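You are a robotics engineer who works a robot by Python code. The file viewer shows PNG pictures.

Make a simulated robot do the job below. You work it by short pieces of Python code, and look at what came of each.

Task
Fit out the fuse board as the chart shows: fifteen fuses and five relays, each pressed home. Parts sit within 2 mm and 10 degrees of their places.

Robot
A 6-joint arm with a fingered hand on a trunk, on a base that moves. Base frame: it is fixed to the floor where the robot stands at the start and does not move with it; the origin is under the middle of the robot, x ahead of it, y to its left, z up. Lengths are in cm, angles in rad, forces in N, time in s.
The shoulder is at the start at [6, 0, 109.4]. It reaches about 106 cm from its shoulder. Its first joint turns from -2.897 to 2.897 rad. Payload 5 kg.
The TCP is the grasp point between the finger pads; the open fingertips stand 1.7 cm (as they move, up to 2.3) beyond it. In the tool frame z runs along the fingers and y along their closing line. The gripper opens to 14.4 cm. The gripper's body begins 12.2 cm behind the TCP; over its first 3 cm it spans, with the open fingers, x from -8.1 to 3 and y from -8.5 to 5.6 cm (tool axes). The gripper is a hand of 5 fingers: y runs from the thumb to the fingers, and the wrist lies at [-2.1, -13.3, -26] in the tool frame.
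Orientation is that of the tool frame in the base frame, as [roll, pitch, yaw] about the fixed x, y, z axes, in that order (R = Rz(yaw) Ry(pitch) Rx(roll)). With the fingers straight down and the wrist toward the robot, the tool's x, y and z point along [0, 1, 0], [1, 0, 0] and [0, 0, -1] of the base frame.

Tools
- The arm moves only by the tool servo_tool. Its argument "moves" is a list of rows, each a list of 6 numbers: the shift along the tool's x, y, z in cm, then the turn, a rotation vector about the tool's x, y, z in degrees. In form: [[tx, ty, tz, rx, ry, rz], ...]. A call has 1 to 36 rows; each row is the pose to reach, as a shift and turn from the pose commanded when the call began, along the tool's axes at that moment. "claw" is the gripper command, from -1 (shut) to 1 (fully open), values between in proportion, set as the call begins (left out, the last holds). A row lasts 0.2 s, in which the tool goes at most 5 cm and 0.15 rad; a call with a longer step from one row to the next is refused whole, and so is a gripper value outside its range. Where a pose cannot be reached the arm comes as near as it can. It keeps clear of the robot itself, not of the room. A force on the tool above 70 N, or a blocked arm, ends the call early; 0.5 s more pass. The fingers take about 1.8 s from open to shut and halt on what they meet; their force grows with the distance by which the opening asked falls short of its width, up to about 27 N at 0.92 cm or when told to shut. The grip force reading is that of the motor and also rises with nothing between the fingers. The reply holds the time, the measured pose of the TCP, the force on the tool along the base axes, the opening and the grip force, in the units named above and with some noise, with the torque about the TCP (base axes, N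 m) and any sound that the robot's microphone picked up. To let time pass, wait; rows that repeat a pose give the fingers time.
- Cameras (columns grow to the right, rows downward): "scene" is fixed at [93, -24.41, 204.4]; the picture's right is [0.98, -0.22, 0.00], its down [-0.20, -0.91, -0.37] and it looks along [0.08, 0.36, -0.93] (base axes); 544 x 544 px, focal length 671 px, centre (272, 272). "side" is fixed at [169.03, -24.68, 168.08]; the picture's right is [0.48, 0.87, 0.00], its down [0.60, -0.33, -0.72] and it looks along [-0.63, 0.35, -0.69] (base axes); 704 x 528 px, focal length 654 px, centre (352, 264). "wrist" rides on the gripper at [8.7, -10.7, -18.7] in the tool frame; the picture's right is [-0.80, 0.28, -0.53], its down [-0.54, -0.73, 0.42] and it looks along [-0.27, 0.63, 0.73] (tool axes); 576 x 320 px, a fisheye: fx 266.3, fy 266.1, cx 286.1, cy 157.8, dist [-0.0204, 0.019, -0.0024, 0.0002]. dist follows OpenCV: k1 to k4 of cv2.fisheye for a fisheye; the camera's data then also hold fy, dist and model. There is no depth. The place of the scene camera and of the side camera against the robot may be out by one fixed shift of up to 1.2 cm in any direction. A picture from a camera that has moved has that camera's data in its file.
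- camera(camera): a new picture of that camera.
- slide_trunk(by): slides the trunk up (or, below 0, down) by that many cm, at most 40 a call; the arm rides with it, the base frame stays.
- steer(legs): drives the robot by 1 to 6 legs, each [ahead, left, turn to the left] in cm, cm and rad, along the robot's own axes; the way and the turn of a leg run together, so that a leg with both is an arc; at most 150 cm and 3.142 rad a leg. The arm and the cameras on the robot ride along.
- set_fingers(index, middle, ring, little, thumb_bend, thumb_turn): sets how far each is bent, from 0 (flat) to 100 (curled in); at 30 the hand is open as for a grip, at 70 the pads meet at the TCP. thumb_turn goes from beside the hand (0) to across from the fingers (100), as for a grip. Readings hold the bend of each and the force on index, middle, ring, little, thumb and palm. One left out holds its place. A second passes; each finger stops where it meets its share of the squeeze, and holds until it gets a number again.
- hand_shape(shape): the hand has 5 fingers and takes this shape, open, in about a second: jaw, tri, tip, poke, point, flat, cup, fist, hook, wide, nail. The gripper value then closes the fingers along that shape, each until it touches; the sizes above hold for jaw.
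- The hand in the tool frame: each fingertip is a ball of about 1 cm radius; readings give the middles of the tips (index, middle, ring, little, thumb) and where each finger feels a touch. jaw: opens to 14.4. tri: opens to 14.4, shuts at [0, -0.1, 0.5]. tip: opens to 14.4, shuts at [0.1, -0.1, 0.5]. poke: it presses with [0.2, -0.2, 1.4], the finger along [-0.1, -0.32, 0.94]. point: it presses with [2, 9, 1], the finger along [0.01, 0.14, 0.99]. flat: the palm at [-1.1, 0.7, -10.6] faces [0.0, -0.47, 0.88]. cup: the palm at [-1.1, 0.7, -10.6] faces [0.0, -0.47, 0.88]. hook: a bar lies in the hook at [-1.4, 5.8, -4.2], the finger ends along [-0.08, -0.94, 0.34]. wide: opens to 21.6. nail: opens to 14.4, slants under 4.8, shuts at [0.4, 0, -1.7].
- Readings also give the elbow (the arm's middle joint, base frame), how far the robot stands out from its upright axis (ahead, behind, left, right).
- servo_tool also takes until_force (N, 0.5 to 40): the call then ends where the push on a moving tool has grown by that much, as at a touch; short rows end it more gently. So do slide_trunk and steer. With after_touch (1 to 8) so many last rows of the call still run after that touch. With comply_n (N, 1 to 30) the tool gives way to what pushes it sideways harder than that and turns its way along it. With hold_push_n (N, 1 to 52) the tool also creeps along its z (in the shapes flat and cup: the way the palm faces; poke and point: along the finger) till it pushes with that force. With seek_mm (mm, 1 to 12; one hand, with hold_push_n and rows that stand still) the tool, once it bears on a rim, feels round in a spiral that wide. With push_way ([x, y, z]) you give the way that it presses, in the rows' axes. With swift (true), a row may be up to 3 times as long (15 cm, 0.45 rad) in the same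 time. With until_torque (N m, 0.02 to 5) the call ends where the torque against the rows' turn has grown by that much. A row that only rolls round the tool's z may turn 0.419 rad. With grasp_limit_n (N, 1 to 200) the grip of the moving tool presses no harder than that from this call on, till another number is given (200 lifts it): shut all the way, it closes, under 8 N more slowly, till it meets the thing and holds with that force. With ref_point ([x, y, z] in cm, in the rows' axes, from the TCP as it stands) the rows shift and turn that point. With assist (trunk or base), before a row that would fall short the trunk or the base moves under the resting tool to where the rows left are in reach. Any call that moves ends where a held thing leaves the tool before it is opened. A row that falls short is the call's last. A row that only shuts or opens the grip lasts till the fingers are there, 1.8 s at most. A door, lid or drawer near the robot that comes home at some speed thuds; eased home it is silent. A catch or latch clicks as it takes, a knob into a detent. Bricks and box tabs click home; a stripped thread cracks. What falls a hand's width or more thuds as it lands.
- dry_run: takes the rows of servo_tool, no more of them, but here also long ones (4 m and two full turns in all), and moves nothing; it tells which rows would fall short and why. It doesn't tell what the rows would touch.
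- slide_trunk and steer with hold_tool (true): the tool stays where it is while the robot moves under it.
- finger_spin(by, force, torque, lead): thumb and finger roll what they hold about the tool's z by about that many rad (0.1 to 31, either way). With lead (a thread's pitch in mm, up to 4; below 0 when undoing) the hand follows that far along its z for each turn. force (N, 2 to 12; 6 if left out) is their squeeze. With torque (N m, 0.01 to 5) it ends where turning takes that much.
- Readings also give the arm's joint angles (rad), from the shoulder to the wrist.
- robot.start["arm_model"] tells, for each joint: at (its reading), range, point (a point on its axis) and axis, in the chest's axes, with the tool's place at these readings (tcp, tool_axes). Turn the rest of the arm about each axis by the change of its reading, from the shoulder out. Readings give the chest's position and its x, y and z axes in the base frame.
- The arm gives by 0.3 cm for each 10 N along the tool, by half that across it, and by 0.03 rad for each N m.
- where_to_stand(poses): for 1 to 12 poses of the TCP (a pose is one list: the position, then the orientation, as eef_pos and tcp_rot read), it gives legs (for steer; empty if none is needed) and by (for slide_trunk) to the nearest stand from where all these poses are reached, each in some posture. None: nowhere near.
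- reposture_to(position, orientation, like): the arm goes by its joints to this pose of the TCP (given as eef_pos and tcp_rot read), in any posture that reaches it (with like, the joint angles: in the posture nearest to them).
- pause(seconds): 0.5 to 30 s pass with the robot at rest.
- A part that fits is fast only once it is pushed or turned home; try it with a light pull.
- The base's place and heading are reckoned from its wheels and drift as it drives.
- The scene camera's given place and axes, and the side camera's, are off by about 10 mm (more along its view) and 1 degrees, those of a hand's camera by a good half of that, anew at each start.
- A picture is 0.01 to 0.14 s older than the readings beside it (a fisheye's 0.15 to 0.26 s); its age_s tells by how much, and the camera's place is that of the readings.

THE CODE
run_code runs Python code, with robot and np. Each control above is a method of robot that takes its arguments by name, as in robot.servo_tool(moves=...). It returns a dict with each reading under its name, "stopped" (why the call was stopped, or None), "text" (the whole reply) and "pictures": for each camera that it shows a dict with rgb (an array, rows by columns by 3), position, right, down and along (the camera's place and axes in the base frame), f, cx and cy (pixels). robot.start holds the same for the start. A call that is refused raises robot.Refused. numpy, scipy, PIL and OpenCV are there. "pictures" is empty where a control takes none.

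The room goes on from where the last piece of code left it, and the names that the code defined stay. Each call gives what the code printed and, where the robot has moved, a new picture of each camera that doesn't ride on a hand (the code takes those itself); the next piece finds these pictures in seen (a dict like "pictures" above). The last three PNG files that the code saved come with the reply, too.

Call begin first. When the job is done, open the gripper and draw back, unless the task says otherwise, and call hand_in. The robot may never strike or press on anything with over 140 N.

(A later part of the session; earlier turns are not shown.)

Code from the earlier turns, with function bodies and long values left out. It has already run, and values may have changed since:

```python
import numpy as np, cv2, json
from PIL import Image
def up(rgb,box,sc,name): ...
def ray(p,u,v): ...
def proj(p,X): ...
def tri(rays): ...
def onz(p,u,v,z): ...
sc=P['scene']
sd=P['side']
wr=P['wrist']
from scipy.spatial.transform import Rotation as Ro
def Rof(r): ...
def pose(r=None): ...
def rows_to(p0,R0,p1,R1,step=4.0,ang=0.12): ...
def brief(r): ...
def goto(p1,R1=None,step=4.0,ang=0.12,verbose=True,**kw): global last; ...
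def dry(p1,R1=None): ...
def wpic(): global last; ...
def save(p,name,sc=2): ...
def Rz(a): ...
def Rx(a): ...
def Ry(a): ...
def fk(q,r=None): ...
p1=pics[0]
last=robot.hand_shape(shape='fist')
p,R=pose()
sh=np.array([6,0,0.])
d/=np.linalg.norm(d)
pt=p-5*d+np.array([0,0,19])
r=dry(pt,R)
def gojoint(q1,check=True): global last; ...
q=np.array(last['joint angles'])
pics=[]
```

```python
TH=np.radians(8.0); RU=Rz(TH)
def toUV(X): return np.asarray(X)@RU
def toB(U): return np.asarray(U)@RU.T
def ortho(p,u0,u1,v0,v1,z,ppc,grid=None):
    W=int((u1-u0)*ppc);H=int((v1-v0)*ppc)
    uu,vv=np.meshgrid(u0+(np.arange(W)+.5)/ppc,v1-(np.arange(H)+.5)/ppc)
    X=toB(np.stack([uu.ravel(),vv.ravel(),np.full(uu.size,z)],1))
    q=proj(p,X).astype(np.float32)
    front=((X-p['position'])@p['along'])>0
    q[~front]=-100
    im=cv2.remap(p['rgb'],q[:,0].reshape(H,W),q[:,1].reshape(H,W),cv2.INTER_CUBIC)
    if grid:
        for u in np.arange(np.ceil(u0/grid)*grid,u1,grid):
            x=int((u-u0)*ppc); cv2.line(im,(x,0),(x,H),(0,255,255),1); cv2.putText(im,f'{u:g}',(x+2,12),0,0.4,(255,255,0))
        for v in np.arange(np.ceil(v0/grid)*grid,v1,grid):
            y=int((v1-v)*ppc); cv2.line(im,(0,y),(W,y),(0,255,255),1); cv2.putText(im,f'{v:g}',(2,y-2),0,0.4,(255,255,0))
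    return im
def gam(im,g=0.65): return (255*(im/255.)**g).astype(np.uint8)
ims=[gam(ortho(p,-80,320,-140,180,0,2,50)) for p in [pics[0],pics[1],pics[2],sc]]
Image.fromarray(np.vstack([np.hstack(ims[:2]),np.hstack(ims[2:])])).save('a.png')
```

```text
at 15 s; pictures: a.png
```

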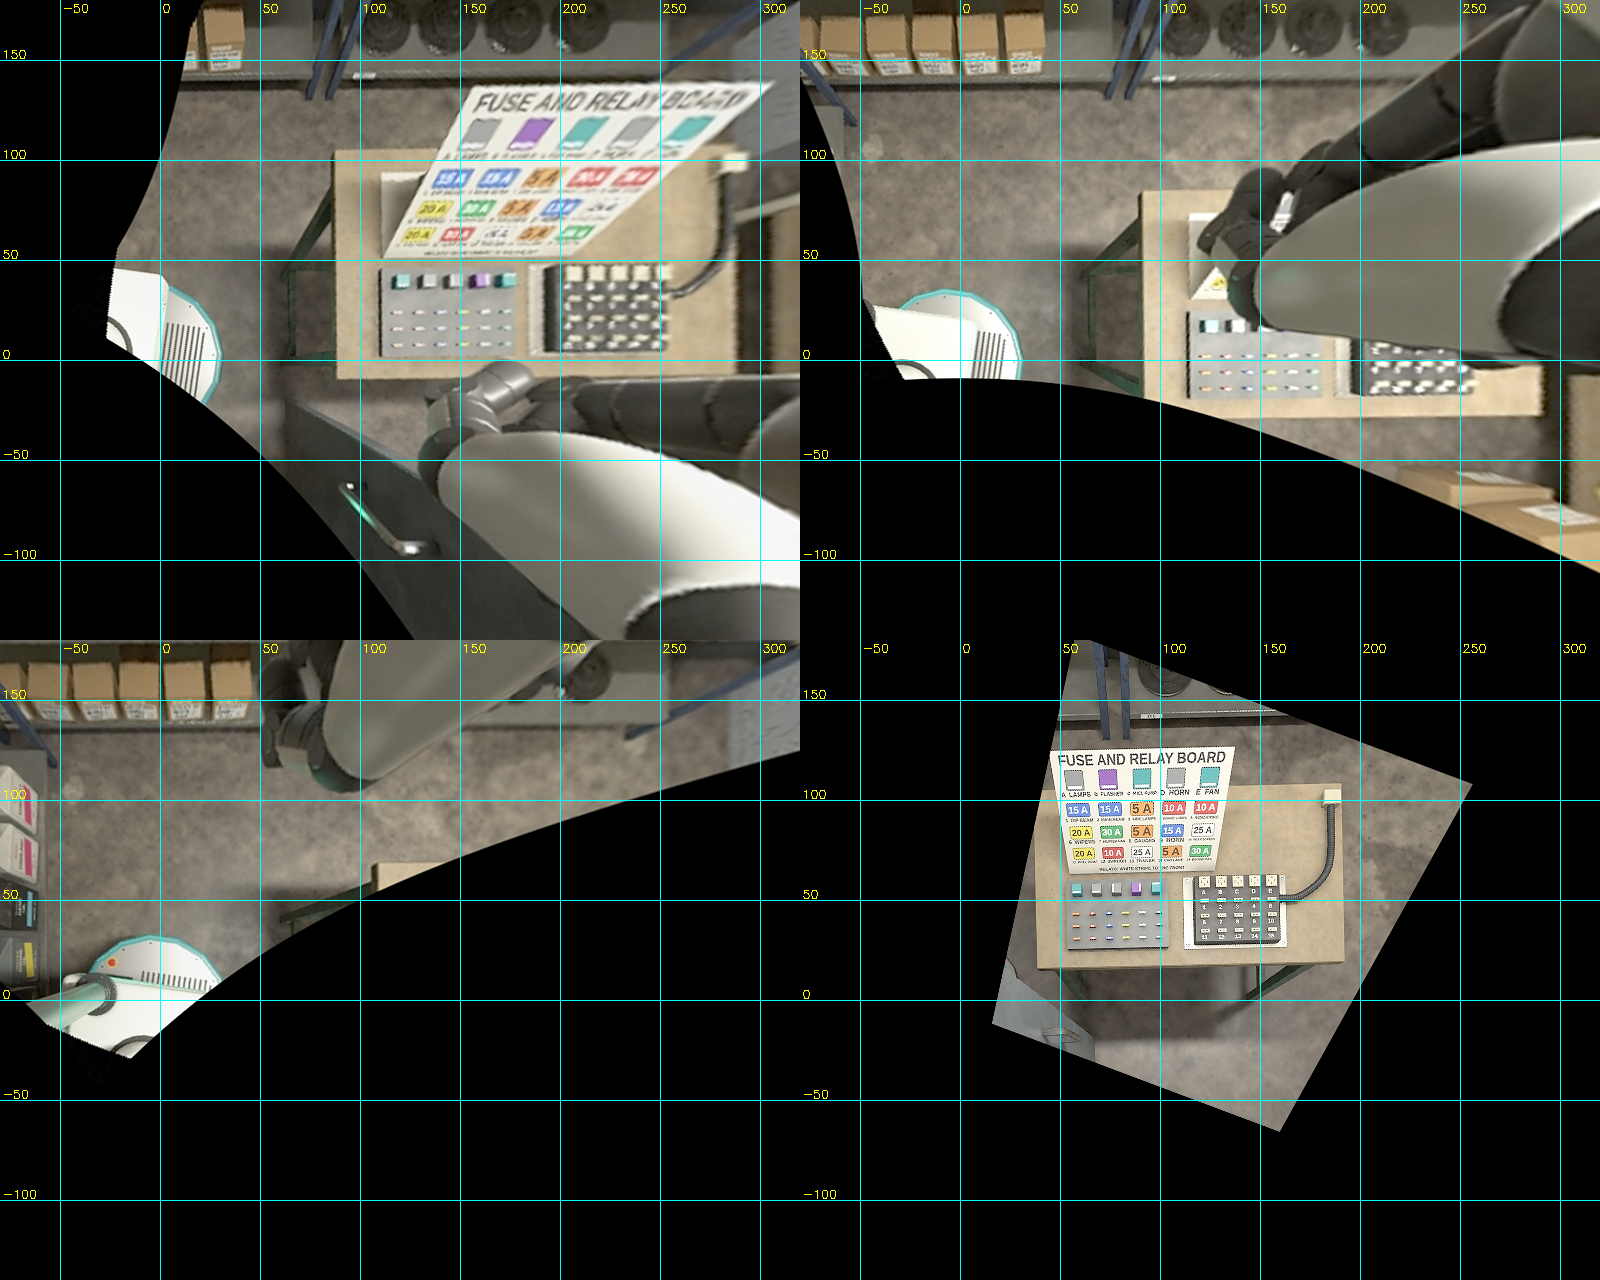

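```python
q=np.array(last['joint angles']); q[0]=0.15
gojoint(q)
def base(r=None):
    r=r or last
    x,y,h=r['robot x, y, heading']; U=toUV([x,y,0]); return U[0],U[1],h-TH
def drive(u,v,h=None):
    global last
    u0,v0,h0=base()
    d=Rz(-h0)@np.array([u-u0,v-v0,0])
    legs=[[float(d[0]),float(d[1]),0.]] if np.hypot(d[0],d[1])>0.3 else []
    if h is not None and abs(h-h0)>0.003: legs.append([0.,0.,float(h-h0)])
    last=robot.steer(legs=legs); print(brief(last)); print('base uv',np.round(base(),3))
u0,v0,h0=base()
drive(u0,v0,0.0)
drive(2,88)
pics=[wpic()]; save(pics[0],'a.png')
Image.fromarray(gam(ortho(pics[0],-80,320,-140,180,0,2,50))).save('b.png')
print(last['text'])
```

```text
t=19.1 p=[47.07, 5.08, 137.97] rot=[3.135, 0.001, 2.26] F=[-0.5, 0.1, -0.3] gap=0.0 gf=0.1 stop=None [0.162, -0.225, 0.0, 1.407, -0.094, 1.815, -1.342] [55.2, 31.9, 31.9, 31.9]
t=20.0 p=[46.02, 11.68, 137.92] rot=[3.141, 0.007, 2.403] F=[0.0, 1.2, -0.4] gap=0.0 gf=0.1 stop=None
base uv [-0.04  0.24 -0.  ]
t=24.7 p=[35.52, 100.04, 137.97] rot=[3.141, 0.004, 2.403] F=[0.1, -0.4, 0.4] gap=0.0 gf=0.1 stop=None
base uv [ 1.63 89.25  0.  ]
clock: 24.7
eef_pos: [35.52, 100.04, 137.97]
tcp_rot: [3.141, 0.004, 2.403]
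ft_force: [0.1, -0.4, 0.4]
wrist_torque: [0.0, -0.02, -0.01]
finger_gap: 0.0
finger_force: 0.1
shape: fist
bend: [100.0, 100.0, 100.0, 100.0, 85.0, 85.0]
finger forces: [0.0, 0.1, 0.1, 0.1, 0.0, 0.0]
fingertips: [[0.81, -0.84, -8.16], [-1.35, -1.01, -8.2], [-3.46, -1.44, -8.95], [-5.25, -1.39, -9.53], [2.73, 2.5, -2.73]]
joint angles: [0.159, -0.223, 0.0, 1.405, -0.099, 1.815, -1.342]
elbow: [-8.37, 89.15, 144.67]
trunk travel left (down, up): [-50.3, 8.7]
robot x, y, heading: [-10.81, 88.61, 0.14]
stands out: [55.2, 31.9, 31.9, 31.9]
chest position: [-10.37, 88.5, 109.19]
chest axes: [[0.9903, 0.1392, -0.0003], [-0.1392, 0.9903, -0.0003], [0.0003, 0.0003, 1.0]]
at 25 s; pictures: scene, side, a.png, b.png
```

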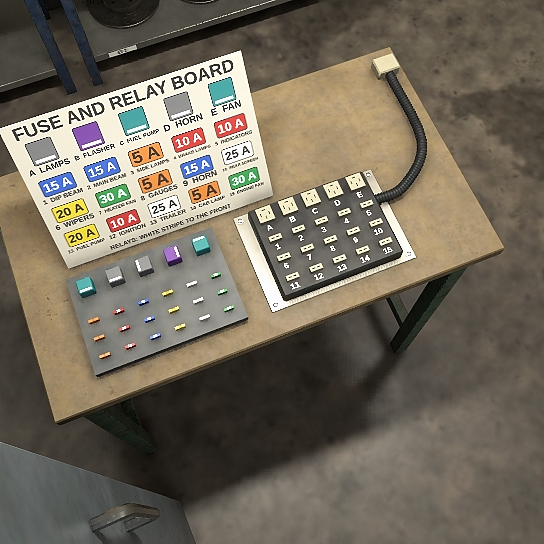

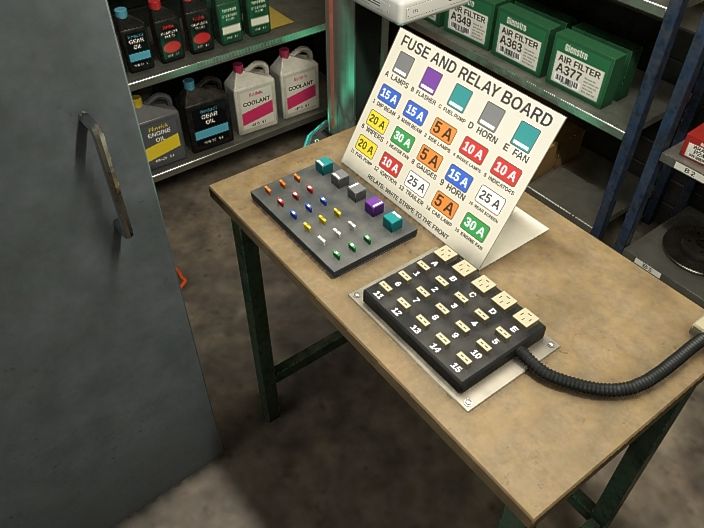

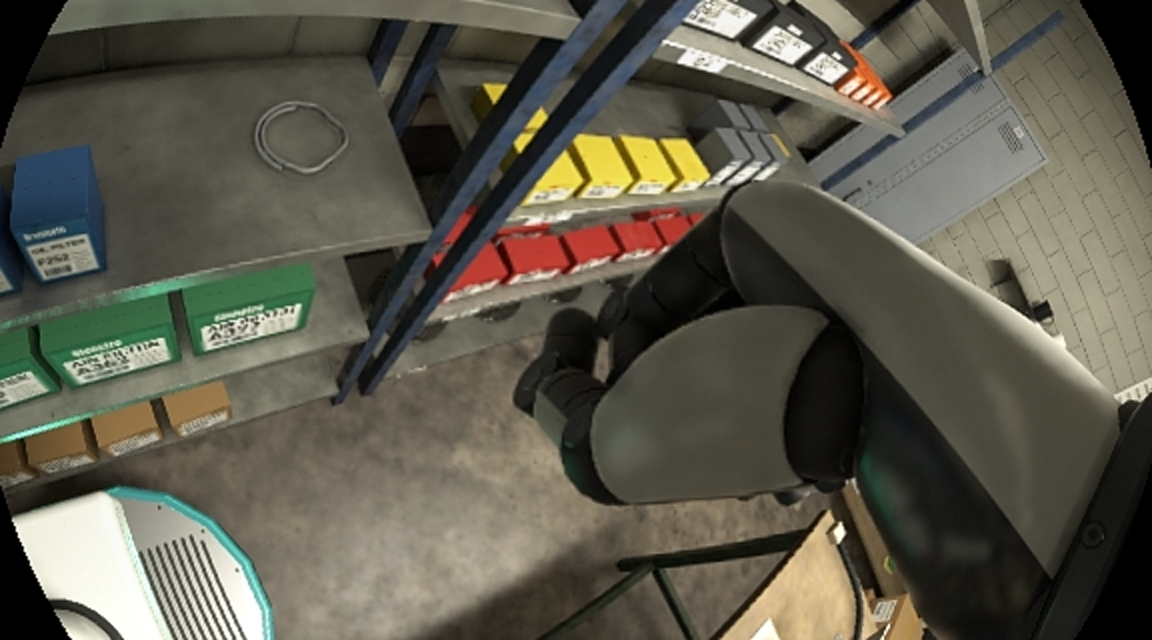

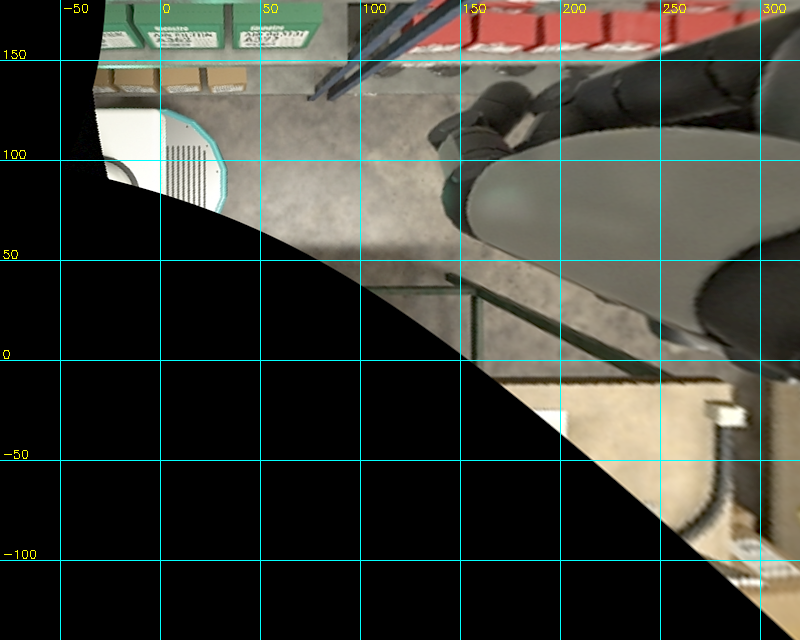

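```python
print(toUV(onz(sd,181,277,0)))
up(seen['side']['rgb'],(140,230,240,330),6,'c.png')
drive(100,88.5)
pics=[wpic()]; save(pics[0],'a.png')
```

```text
[-8.57  4.    0.  ]
t=29.9 p=[134.55, 113.22, 137.89] rot=[3.141, 0.004, 2.405] F=[-0.9, -0.1, -0.9] gap=0.0 gf=0.0 stop=None
base uv [102.1   88.08   0.  ]
at 30 s; pictures: scene, side, c.png, a.png
```

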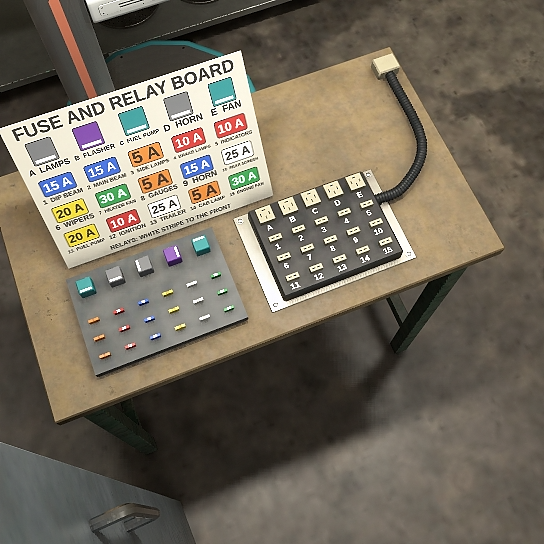

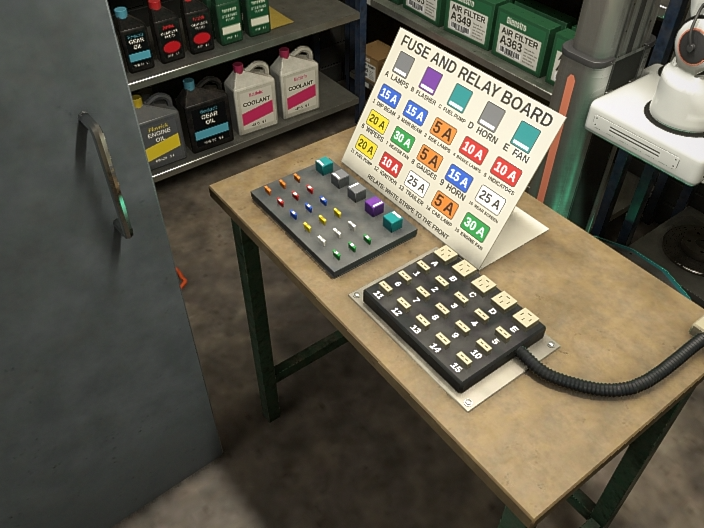

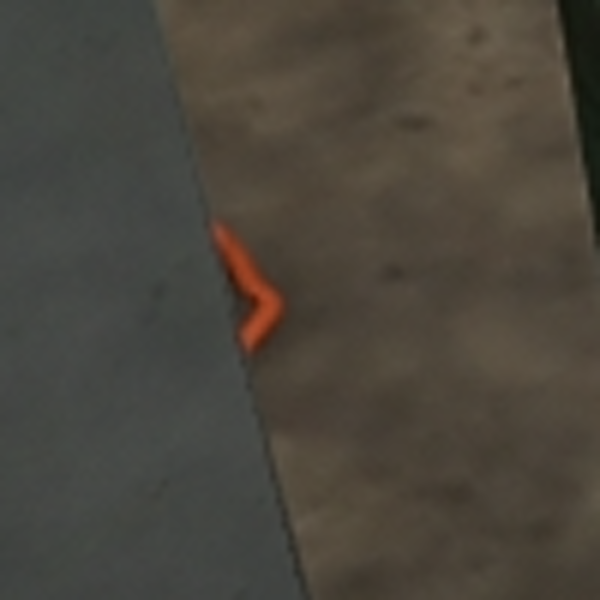

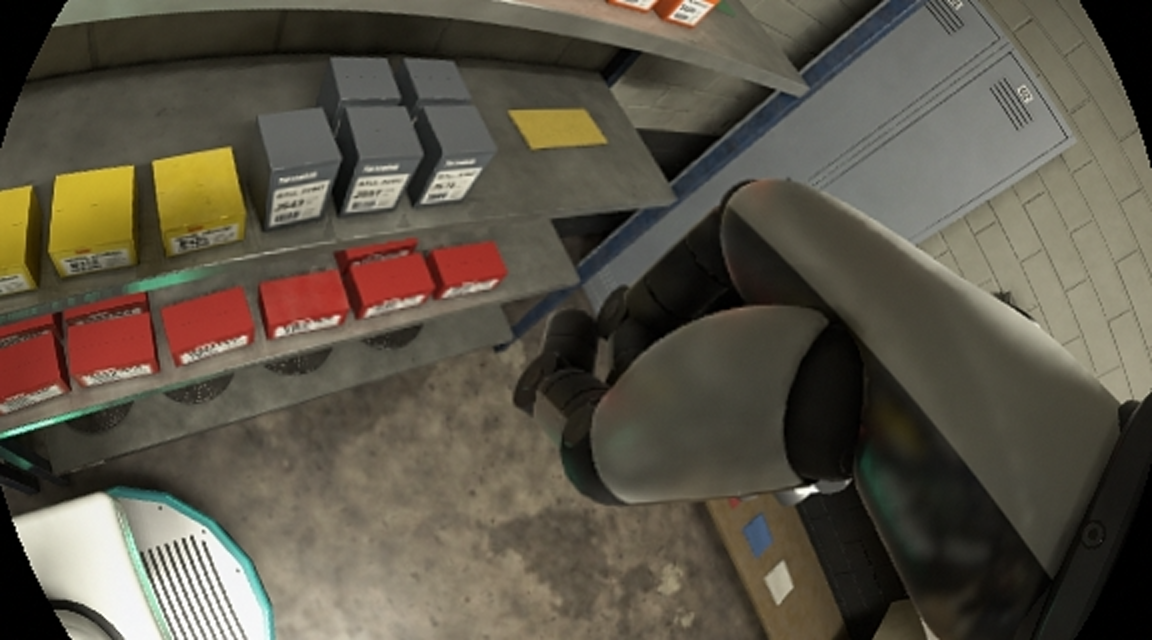

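```python
q=np.array(last['joint angles'])
for a in [0.9,1.5]:
    q[0]=a
    if gojoint(q): pics.append(wpic())
save(pics[1],'a.png');save(pics[2],'b.png')
ims=[gam(ortho(p,50,330,-140,160,0,2,50)) for p in pics]
Image.fromarray(np.hstack(ims)).save('c.png')
```

```text
t=32.6 p=[131.12, 83.14, 137.94] rot=[3.13, -0.001, 1.666] F=[0.0, -0.2, -0.2] gap=0.0 gf=0.1 stop=None [0.911, -0.223, 0.0, 1.407, -0.087, 1.819, -1.353] [45.6, 31.9, 31.9, 33.2]
t=35.6 p=[114.21, 66.11, 138.06] rot=[3.139, 0.011, 1.062] F=[0.2, 0.4, -0.5] gap=0.0 gf=0.0 stop=None [1.487, -0.23, 0.0, 1.407, -0.108, 1.81, -1.328] [31.9, 31.9, 31.9, 47.5]
at 36 s; pictures: scene, side, a.png, b.png, c.png
```

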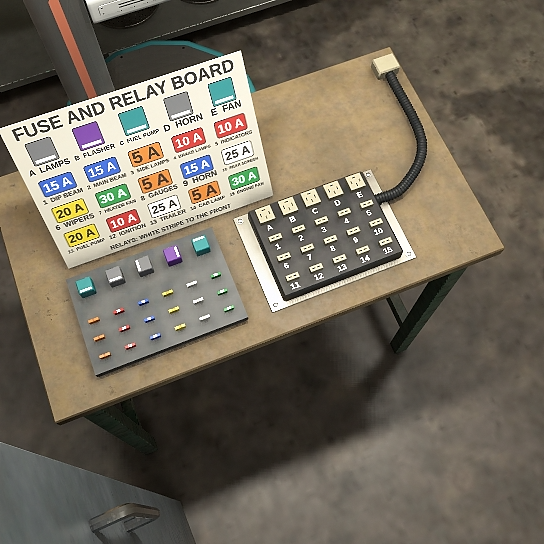

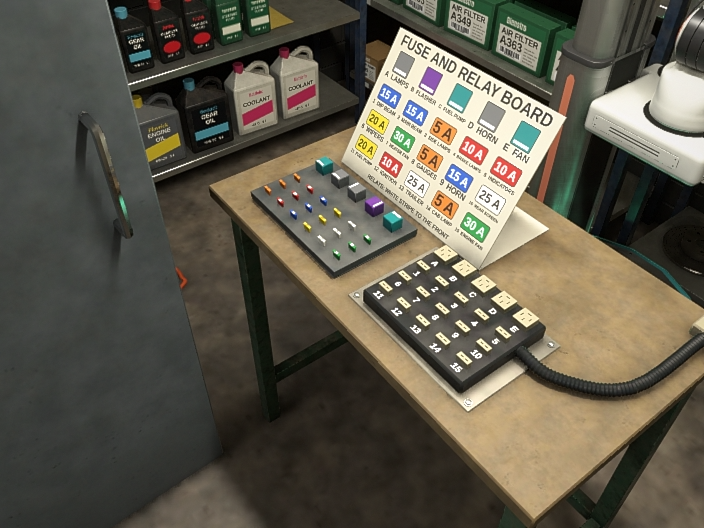

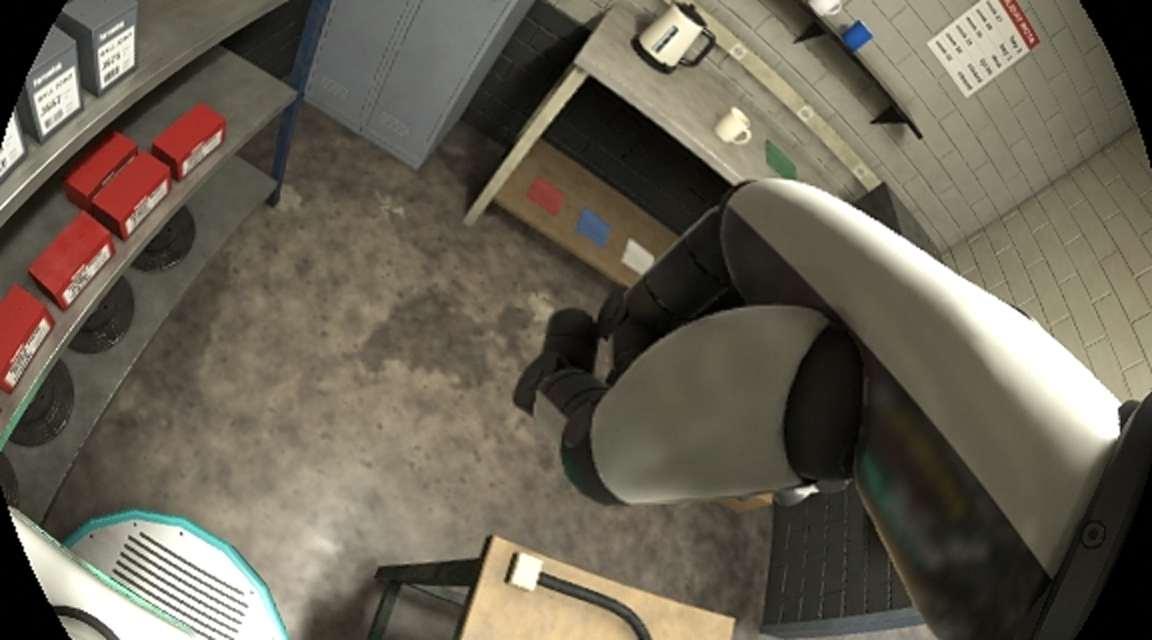

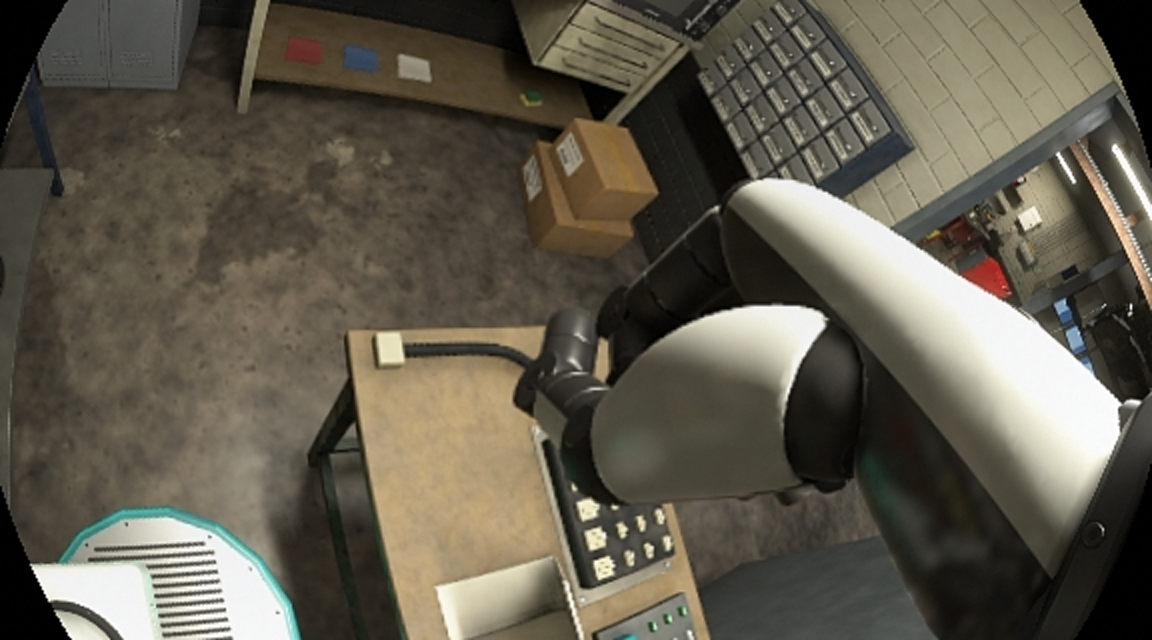

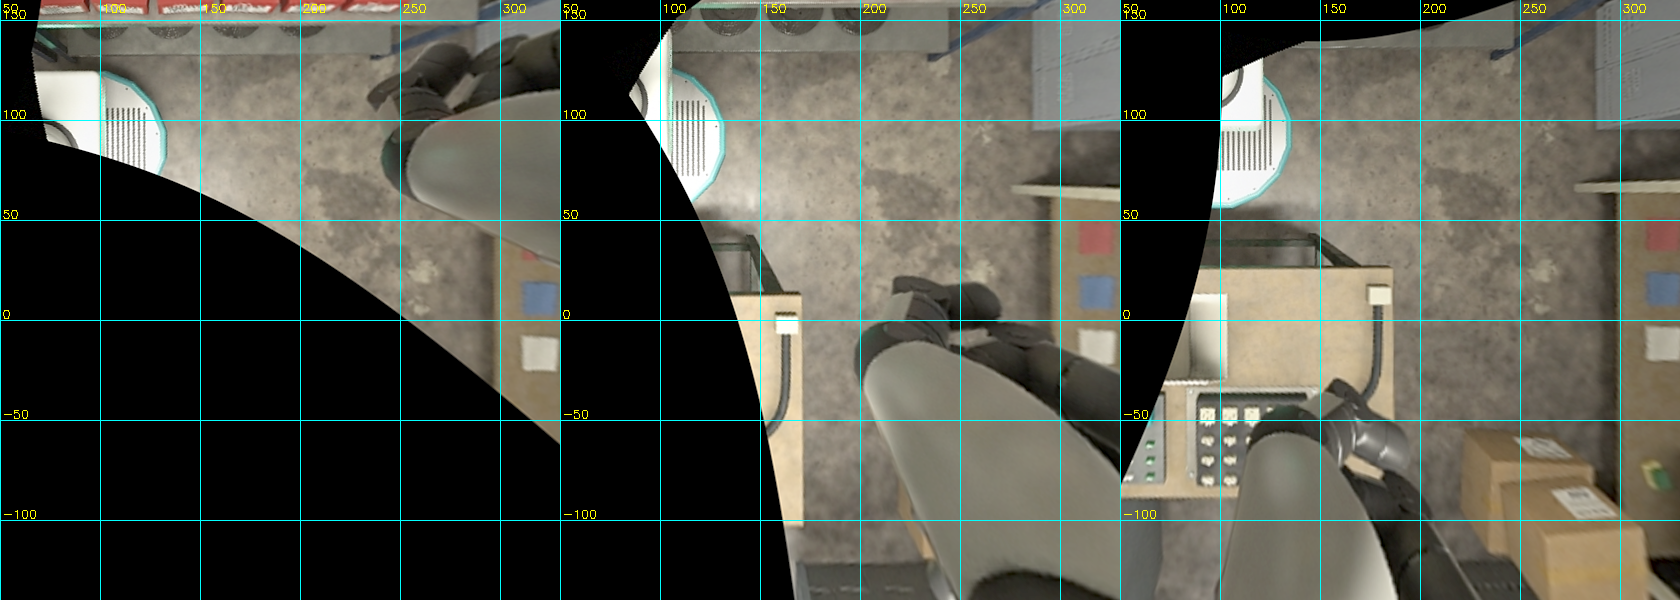

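```python
drive(194,88)
drive(196,50)
q=np.array(last['joint angles']); q[0]=0.6
gojoint(q)
drive(*base()[:2],np.pi/2)
drive(192,-18)
pics=[wpic()]; save(pics[0],'a.png')
Image.fromarray(gam(ortho(pics[0],50,330,-140,160,86,3,20))).save('b.png')
```

```text
t=40.5 p=[207.83, 79.43, 138.11] rot=[3.141, 0.011, 1.063] F=[-1.2, 0.3, -0.5] gap=0.0 gf=0.0 stop=None
base uv [196.33  88.06   0.01]
t=43.0 p=[212.89, 40.52, 137.96] rot=[3.141, 0.007, 1.063] F=[0.5, 0.0, 0.0] gap=0.0 gf=0.1 stop=None
base uv [195.42  49.07   0.01]
t=46.7 p=[233.56, 69.19, 138.01] rot=[3.14, 0.009, 1.95] F=[1.3, -0.5, 0.5] gap=0.0 gf=0.1 stop=None [0.602, -0.23, 0.0, 1.408, -0.106, 1.812, -1.332] [51.5, 31.9, 31.9, 31.9]
t=50.8 p=[196.71, 121.77, 137.95] rot=[-3.141, 0.01, -2.828] F=[0.2, 0.6, 0.0] gap=0.0 gf=0.1 stop=None
base uv [195.82  48.79   1.51]
t=54.6 p=[201.94, 53.95, 138.11] rot=[3.138, 0.01, -2.821] F=[0.5, 0.1, -0.1] gap=0.0 gf=0.1 stop=None
base uv [191.81 -18.96   1.52]
at 55 s; pictures: scene, side, a.png, b.png
```

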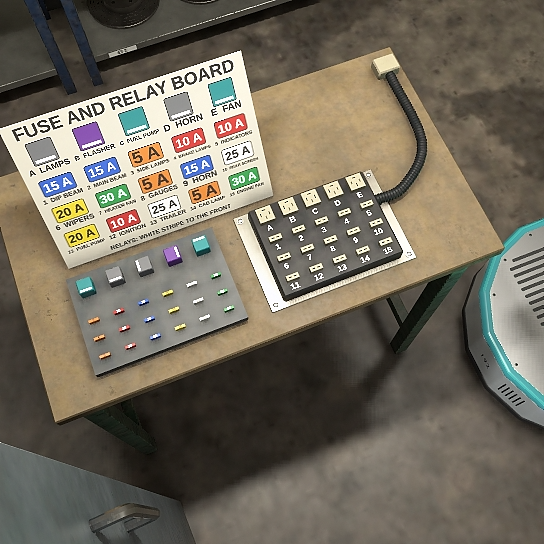

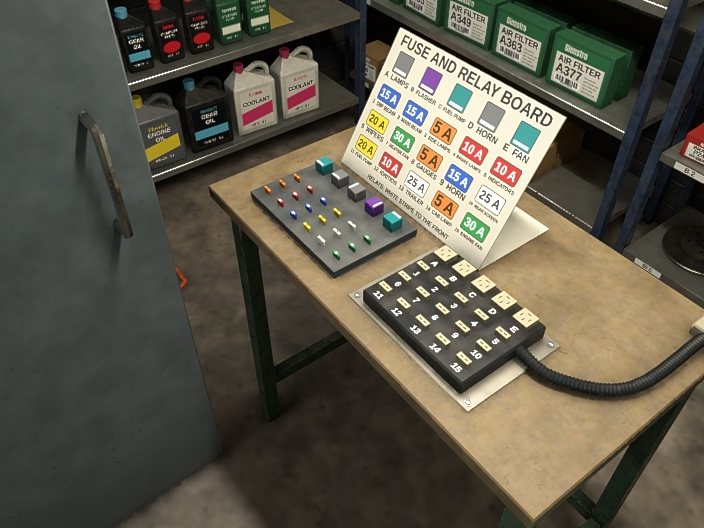

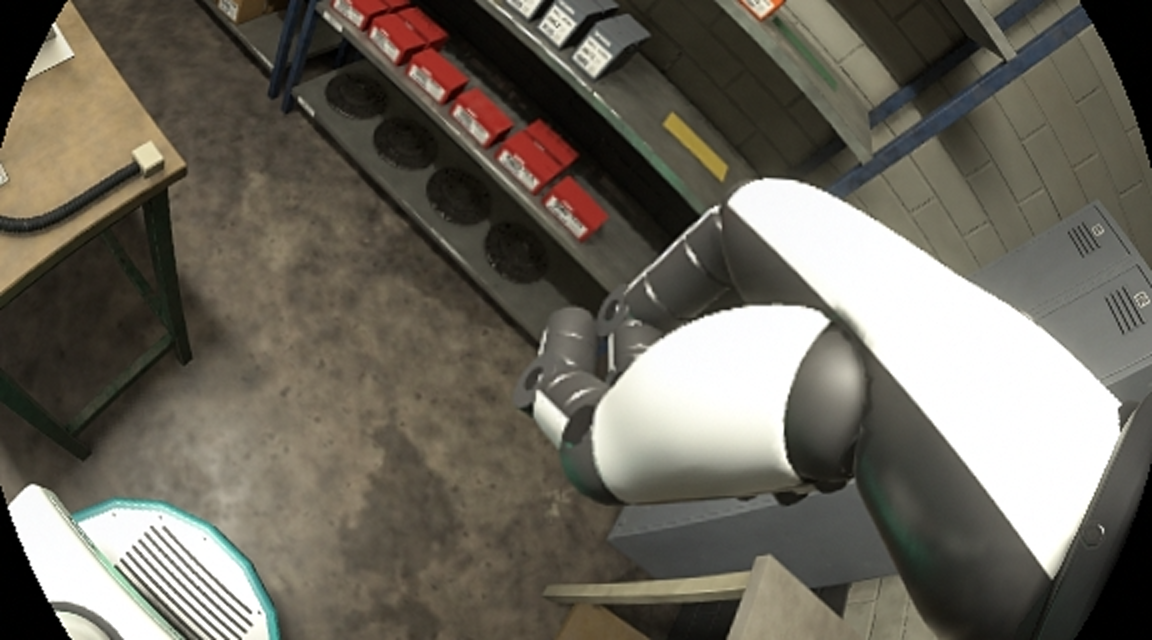

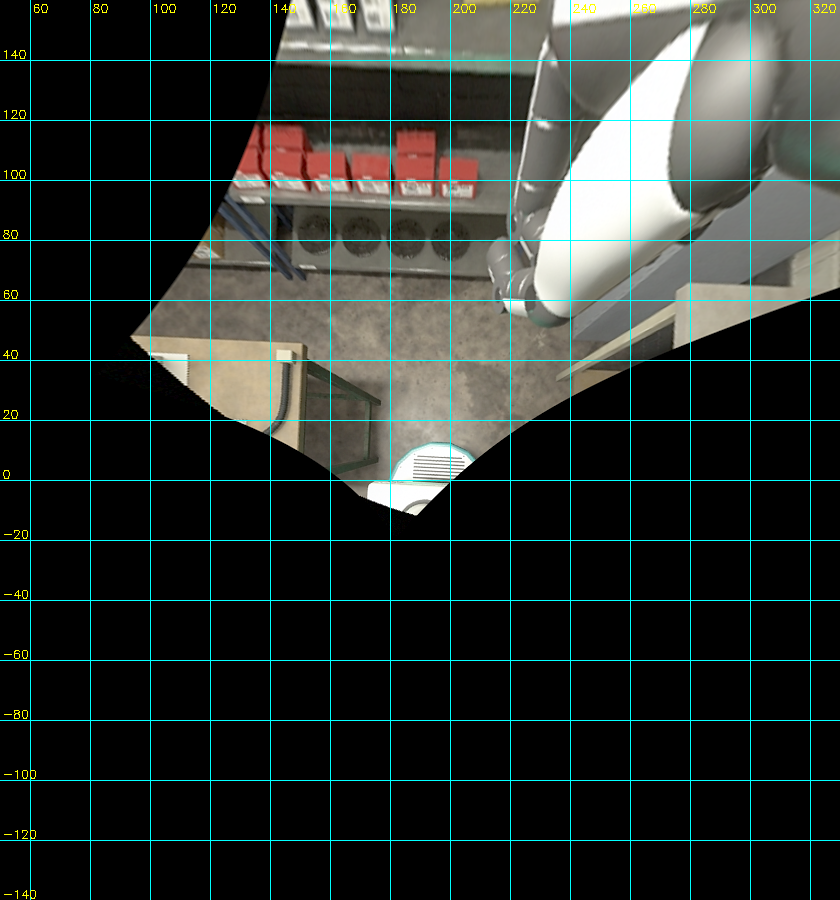

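```python
drive(166,-52)
drive(130,-52)
q=np.array(last['joint angles']); q[0]=0.3
gojoint(q)
pics=[wpic()]; save(pics[0],'a.png')
Image.fromarray(gam(ortho(pics[0],40,180,-60,80,86,6,10),1)).save('b.png')
```

```text
t=57.4 p=[180.69, 16.86, 138.08] rot=[3.14, 0.01, -2.821] F=[0.1, 0.0, 0.6] gap=0.0 gf=0.1 stop=None
base uv [165.64 -52.56   1.51]
t=59.8 p=[144.97, 12.35, 137.94] rot=[3.141, 0.008, -2.828] F=[0.1, -0.2, -0.4] gap=0.0 gf=0.0 stop=None
base uv [129.29 -52.59   1.51]
t=61.3 p=[132.58, 13.3, 138.04] rot=[-3.132, 0.018, -2.529] F=[-0.3, 0.6, 0.4] gap=0.0 gf=0.0 stop=None [0.29, -0.23, 0.0, 1.403, -0.124, 1.813, -1.323] [54.6, 31.9, 31.9, 31.9]
at 61 s; pictures: scene, side, a.png, b.png
```

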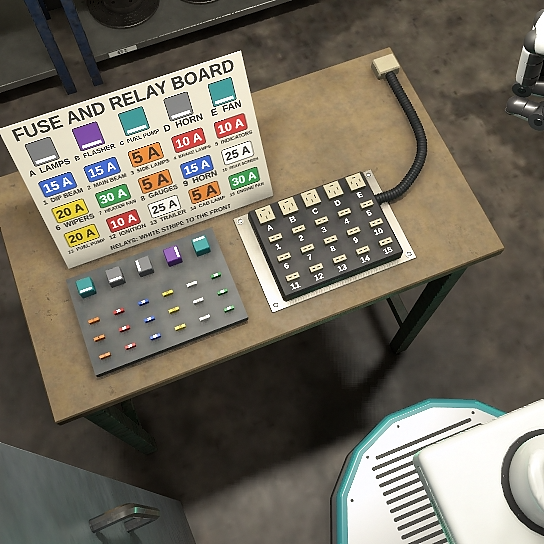

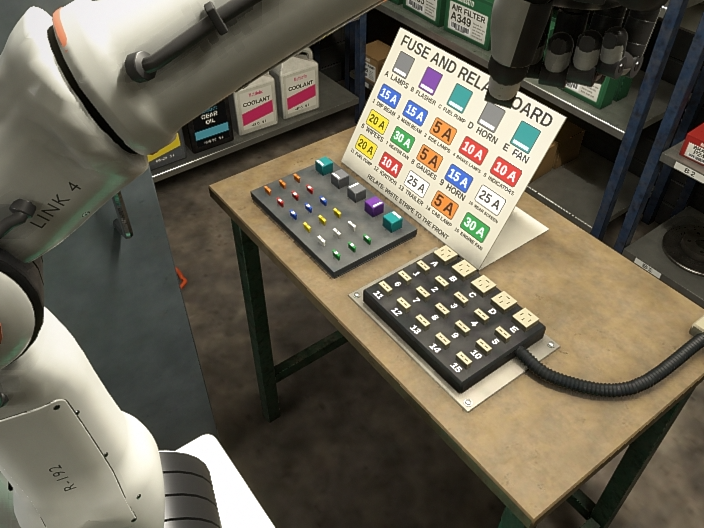

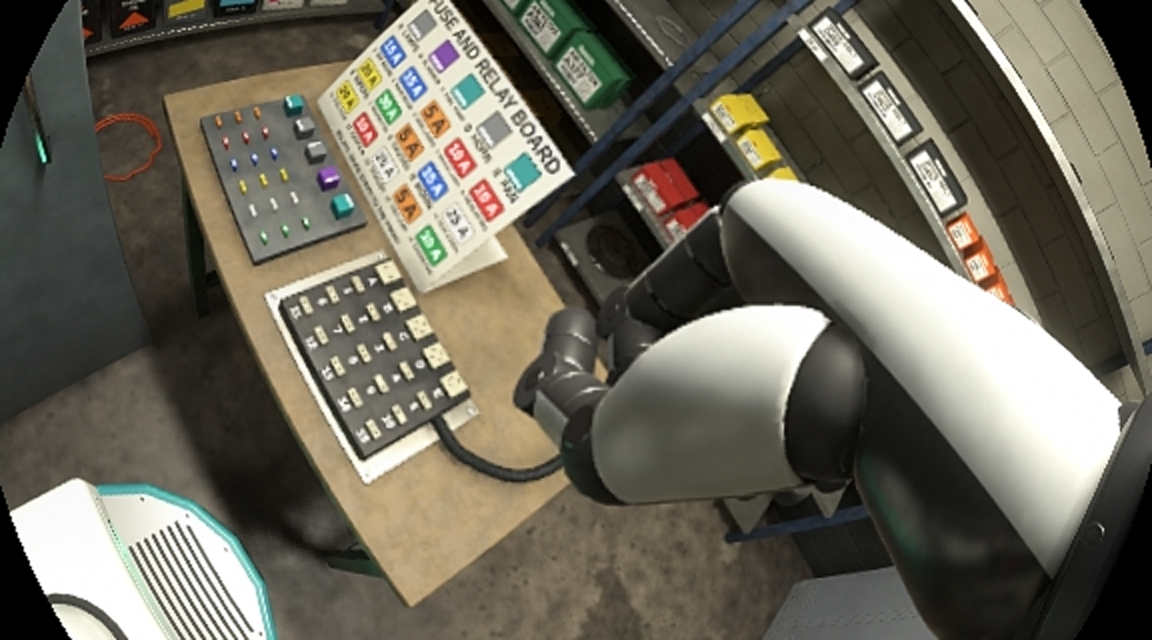

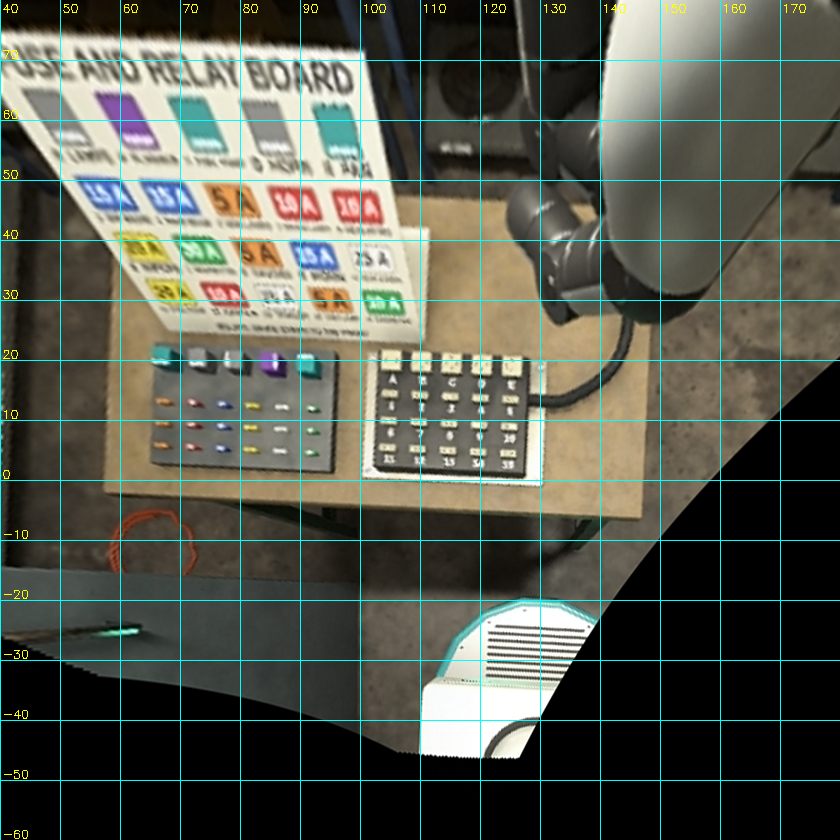

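```python
last=robot.steer(legs=[[0.,25.5,0.]]); print(brief(last), last['robot x, y, heading'])
pics=[wpic()]; save(pics[0],'a.png')
for k,(u,v) in {'FL':(82,49),}.items(): pass
Image.fromarray(gam(ortho(pics[0],40,180,-60,80,86,6,10),1)).save('b.png')
```

```text
t=63.4 p=[106.8, 11.65, 138.02] rot=[-3.139, 0.011, -2.527] F=[-0.3, -1.3, -0.3] gap=0.0 gf=0.0 stop=None [109.64, -35.51, 1.65]
at 63 s; pictures: scene, side, a.png, b.png
```

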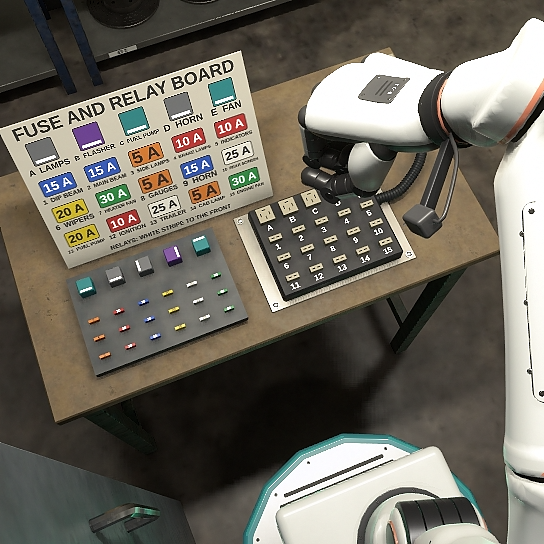

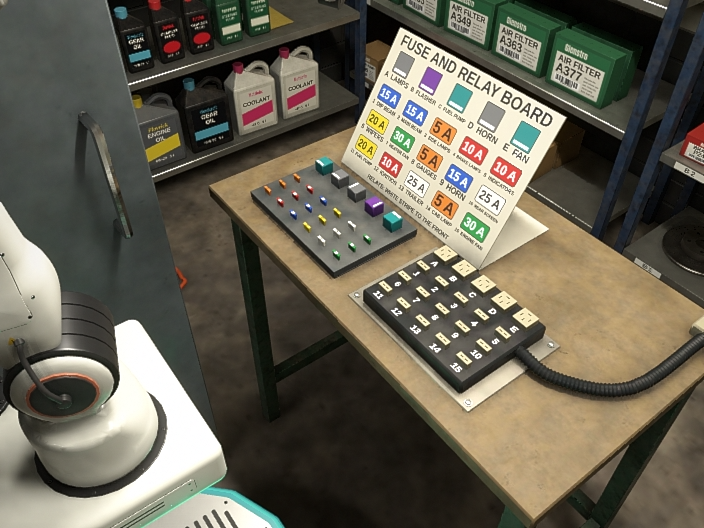

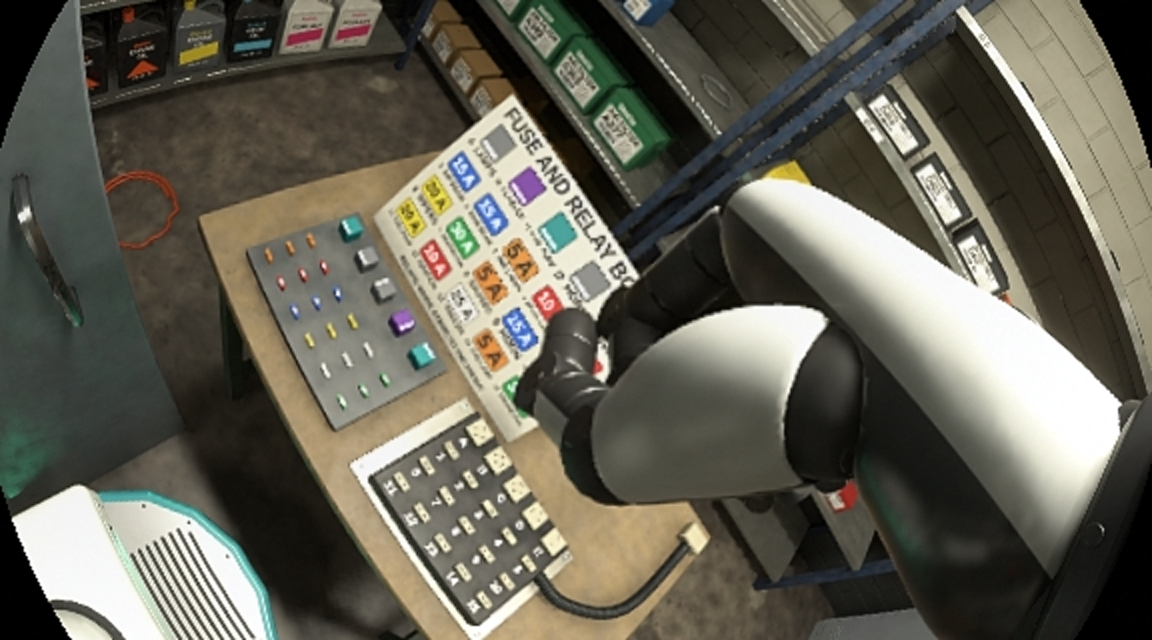

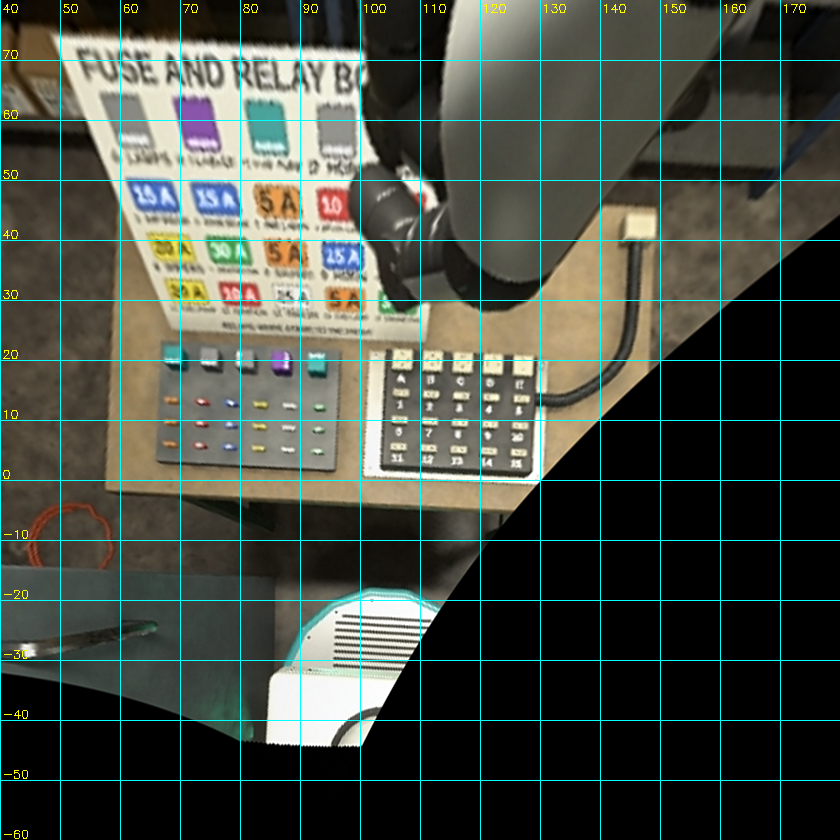

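```python
OW=toB([57.6,-1.9,0]); RW=Rz(np.radians(5.4))
def toW(X): return (np.asarray(X)-OW)@RW
def fromW(X): return np.asarray(X)@RW.T+OW
RD=np.array([[-1.,0,0],[0,1,0],[0,0,-1]])
def RT(psi=0.): return RW@Rz(np.radians(psi))@RD
def poseW(r=None):
    p,R=pose(r); 
    return toW(p), np.degrees(Ro.from_matrix(RW.T@R@RD.T).as_rotvec())
def goW(P,psi=0.,**kw):
    kw.setdefault('verbose',False)
    r=goto(fromW(P),RT(psi) if np.isscalar(psi) else psi,**kw); return r
print(poseW(), toW(last['chest position']))
r=dry(fromW([56,10,122]),RT(0))
if 'would fall short' not in r['text']:
    goW([56,10,122]); print(poseW(), last['joint angles'])
    for shp in ['nail','tip']:
        last=robot.hand_shape(shape=shp)
        for c in [-0.4,-0.75,-1]:
            last=robot.servo_tool(moves=[[0]*6],claw=c)
            print(shp,c,last['finger_gap'],last['bend'],last['fingertips'])
        save(wpic(),'a.png' if shp=='nail' else 'b.png')
    print(last['text'])
```

```text
(array([ 49.8 ,   0.83, 138.02]), array([ 0.02, -0.65, 29.81])) [ 48.01 -46.39 109.24]
every row is in reach
fingertips at the last pose, as now bent (base frame): [[111.4, 20.5, 130.1], [113.6, 20.4, 130.1], [115.7, 20.2, 130.8], [117.4, 20.4, 131.4], [109.1, 23.5, 124.7]]
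(array([ 55.92,   9.84, 122.07]), array([-0.26,  0.4 , -0.04])) [0.25, -0.19, 0.0, 1.778, -0.094, 1.1, -0.627]
nail -0.4 4.69 [68.0, 93.0, 95.0, 96.0, 48.0, 100.0] [[0.19, 3.17, -1.55], [-1.31, -0.57, -6.63], [-3.66, -1.04, -7.89], [-5.13, -1.13, -8.78], [0.17, -3.28, -1.79]]
nail -0.75 1.88 [73.0, 93.0, 95.0, 96.0, 50.0, 100.0] [[0.38, 1.85, -1.61], [-1.25, -0.47, -6.75], [-3.66, -1.04, -7.89], [-5.13, -1.13, -8.78], [0.26, -1.98, -1.81]]
nail -1 0.0 [75.0, 94.0, 96.0, 97.0, 57.0, 100.0] [[0.53, 0.54, -1.55], [-1.17, -0.56, -7.02], [-3.58, -0.99, -8.05], [-5.13, -1.1, -8.88], [0.26, -1.01, -1.8]]
tip -0.4 4.27 [58.0, 93.0, 95.0, 96.0, 58.0, 100.0] [[0.04, 3.08, 0.44], [-1.28, -0.54, -6.73], [-3.46, -1.04, -7.85], [-5.26, -1.14, -8.82], [-0.03, -3.19, 0.44]]
tip -0.75 1.41 [65.0, 93.0, 95.0, 96.0, 66.0, 100.0] [[0.15, 1.78, 0.62], [-1.28, -0.54, -6.73], [-3.46, -1.04, -7.85], [-5.19, -1.21, -8.88], [-0.01, -1.9, 0.39]]
tip -1 0.02 [70.0, 94.0, 96.0, 98.0, 70.0, 100.0] [[0.3, 0.71, 0.57], [-1.25, -0.52, -7.02], [-3.5, -0.98, -8.18], [-5.13, -1.05, -9.0], [0.05, -0.85, 0.39]]
clock: 76.8
eef_pos: [112.1, 21.22, 122.04]
tcp_rot: [3.14, -0.003, -3.047]
ft_force: [0.2, 0.0, -0.4]
mean force: [-0.01, -0.12, 0.12]
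wrist_torque: [0.06, 0.0, -0.03]
finger_gap: 0.02
finger_force: 26.9
shape: tip
bend: [70.0, 94.0, 96.0, 98.0, 70.0, 100.0]
finger forces: [0.0, 0.0, 0.0, 0.0, 0.0, 0.0]
fingertips: [[0.3, 0.71, 0.57], [-1.25, -0.52, -7.02], [-3.5, -0.98, -8.18], [-5.13, -1.05, -9.0], [0.05, -0.85, 0.39]]
joint angles: [0.25, -0.195, 0.0, 1.784, -0.093, 1.089, -0.627]
elbow: [108.32, -32.41, 144.97]
joints allow a turn about the tool's z of: [2.269, -1.745]
trunk travel left (down, up): [-50.3, 8.7]
robot x, y, heading: [109.64, -35.51, 1.65]
stands out: [62.3, 31.9, 31.9, 31.9]
chest position: [109.49, -35.51, 109.24]
chest axes: [[-0.0791, 0.9969, -0.0005], [-0.9969, -0.0791, -0.0002], [-0.0003, 0.0005, 1.0]]
at 77 s; pictures: scene, side, a.png, b.png
```

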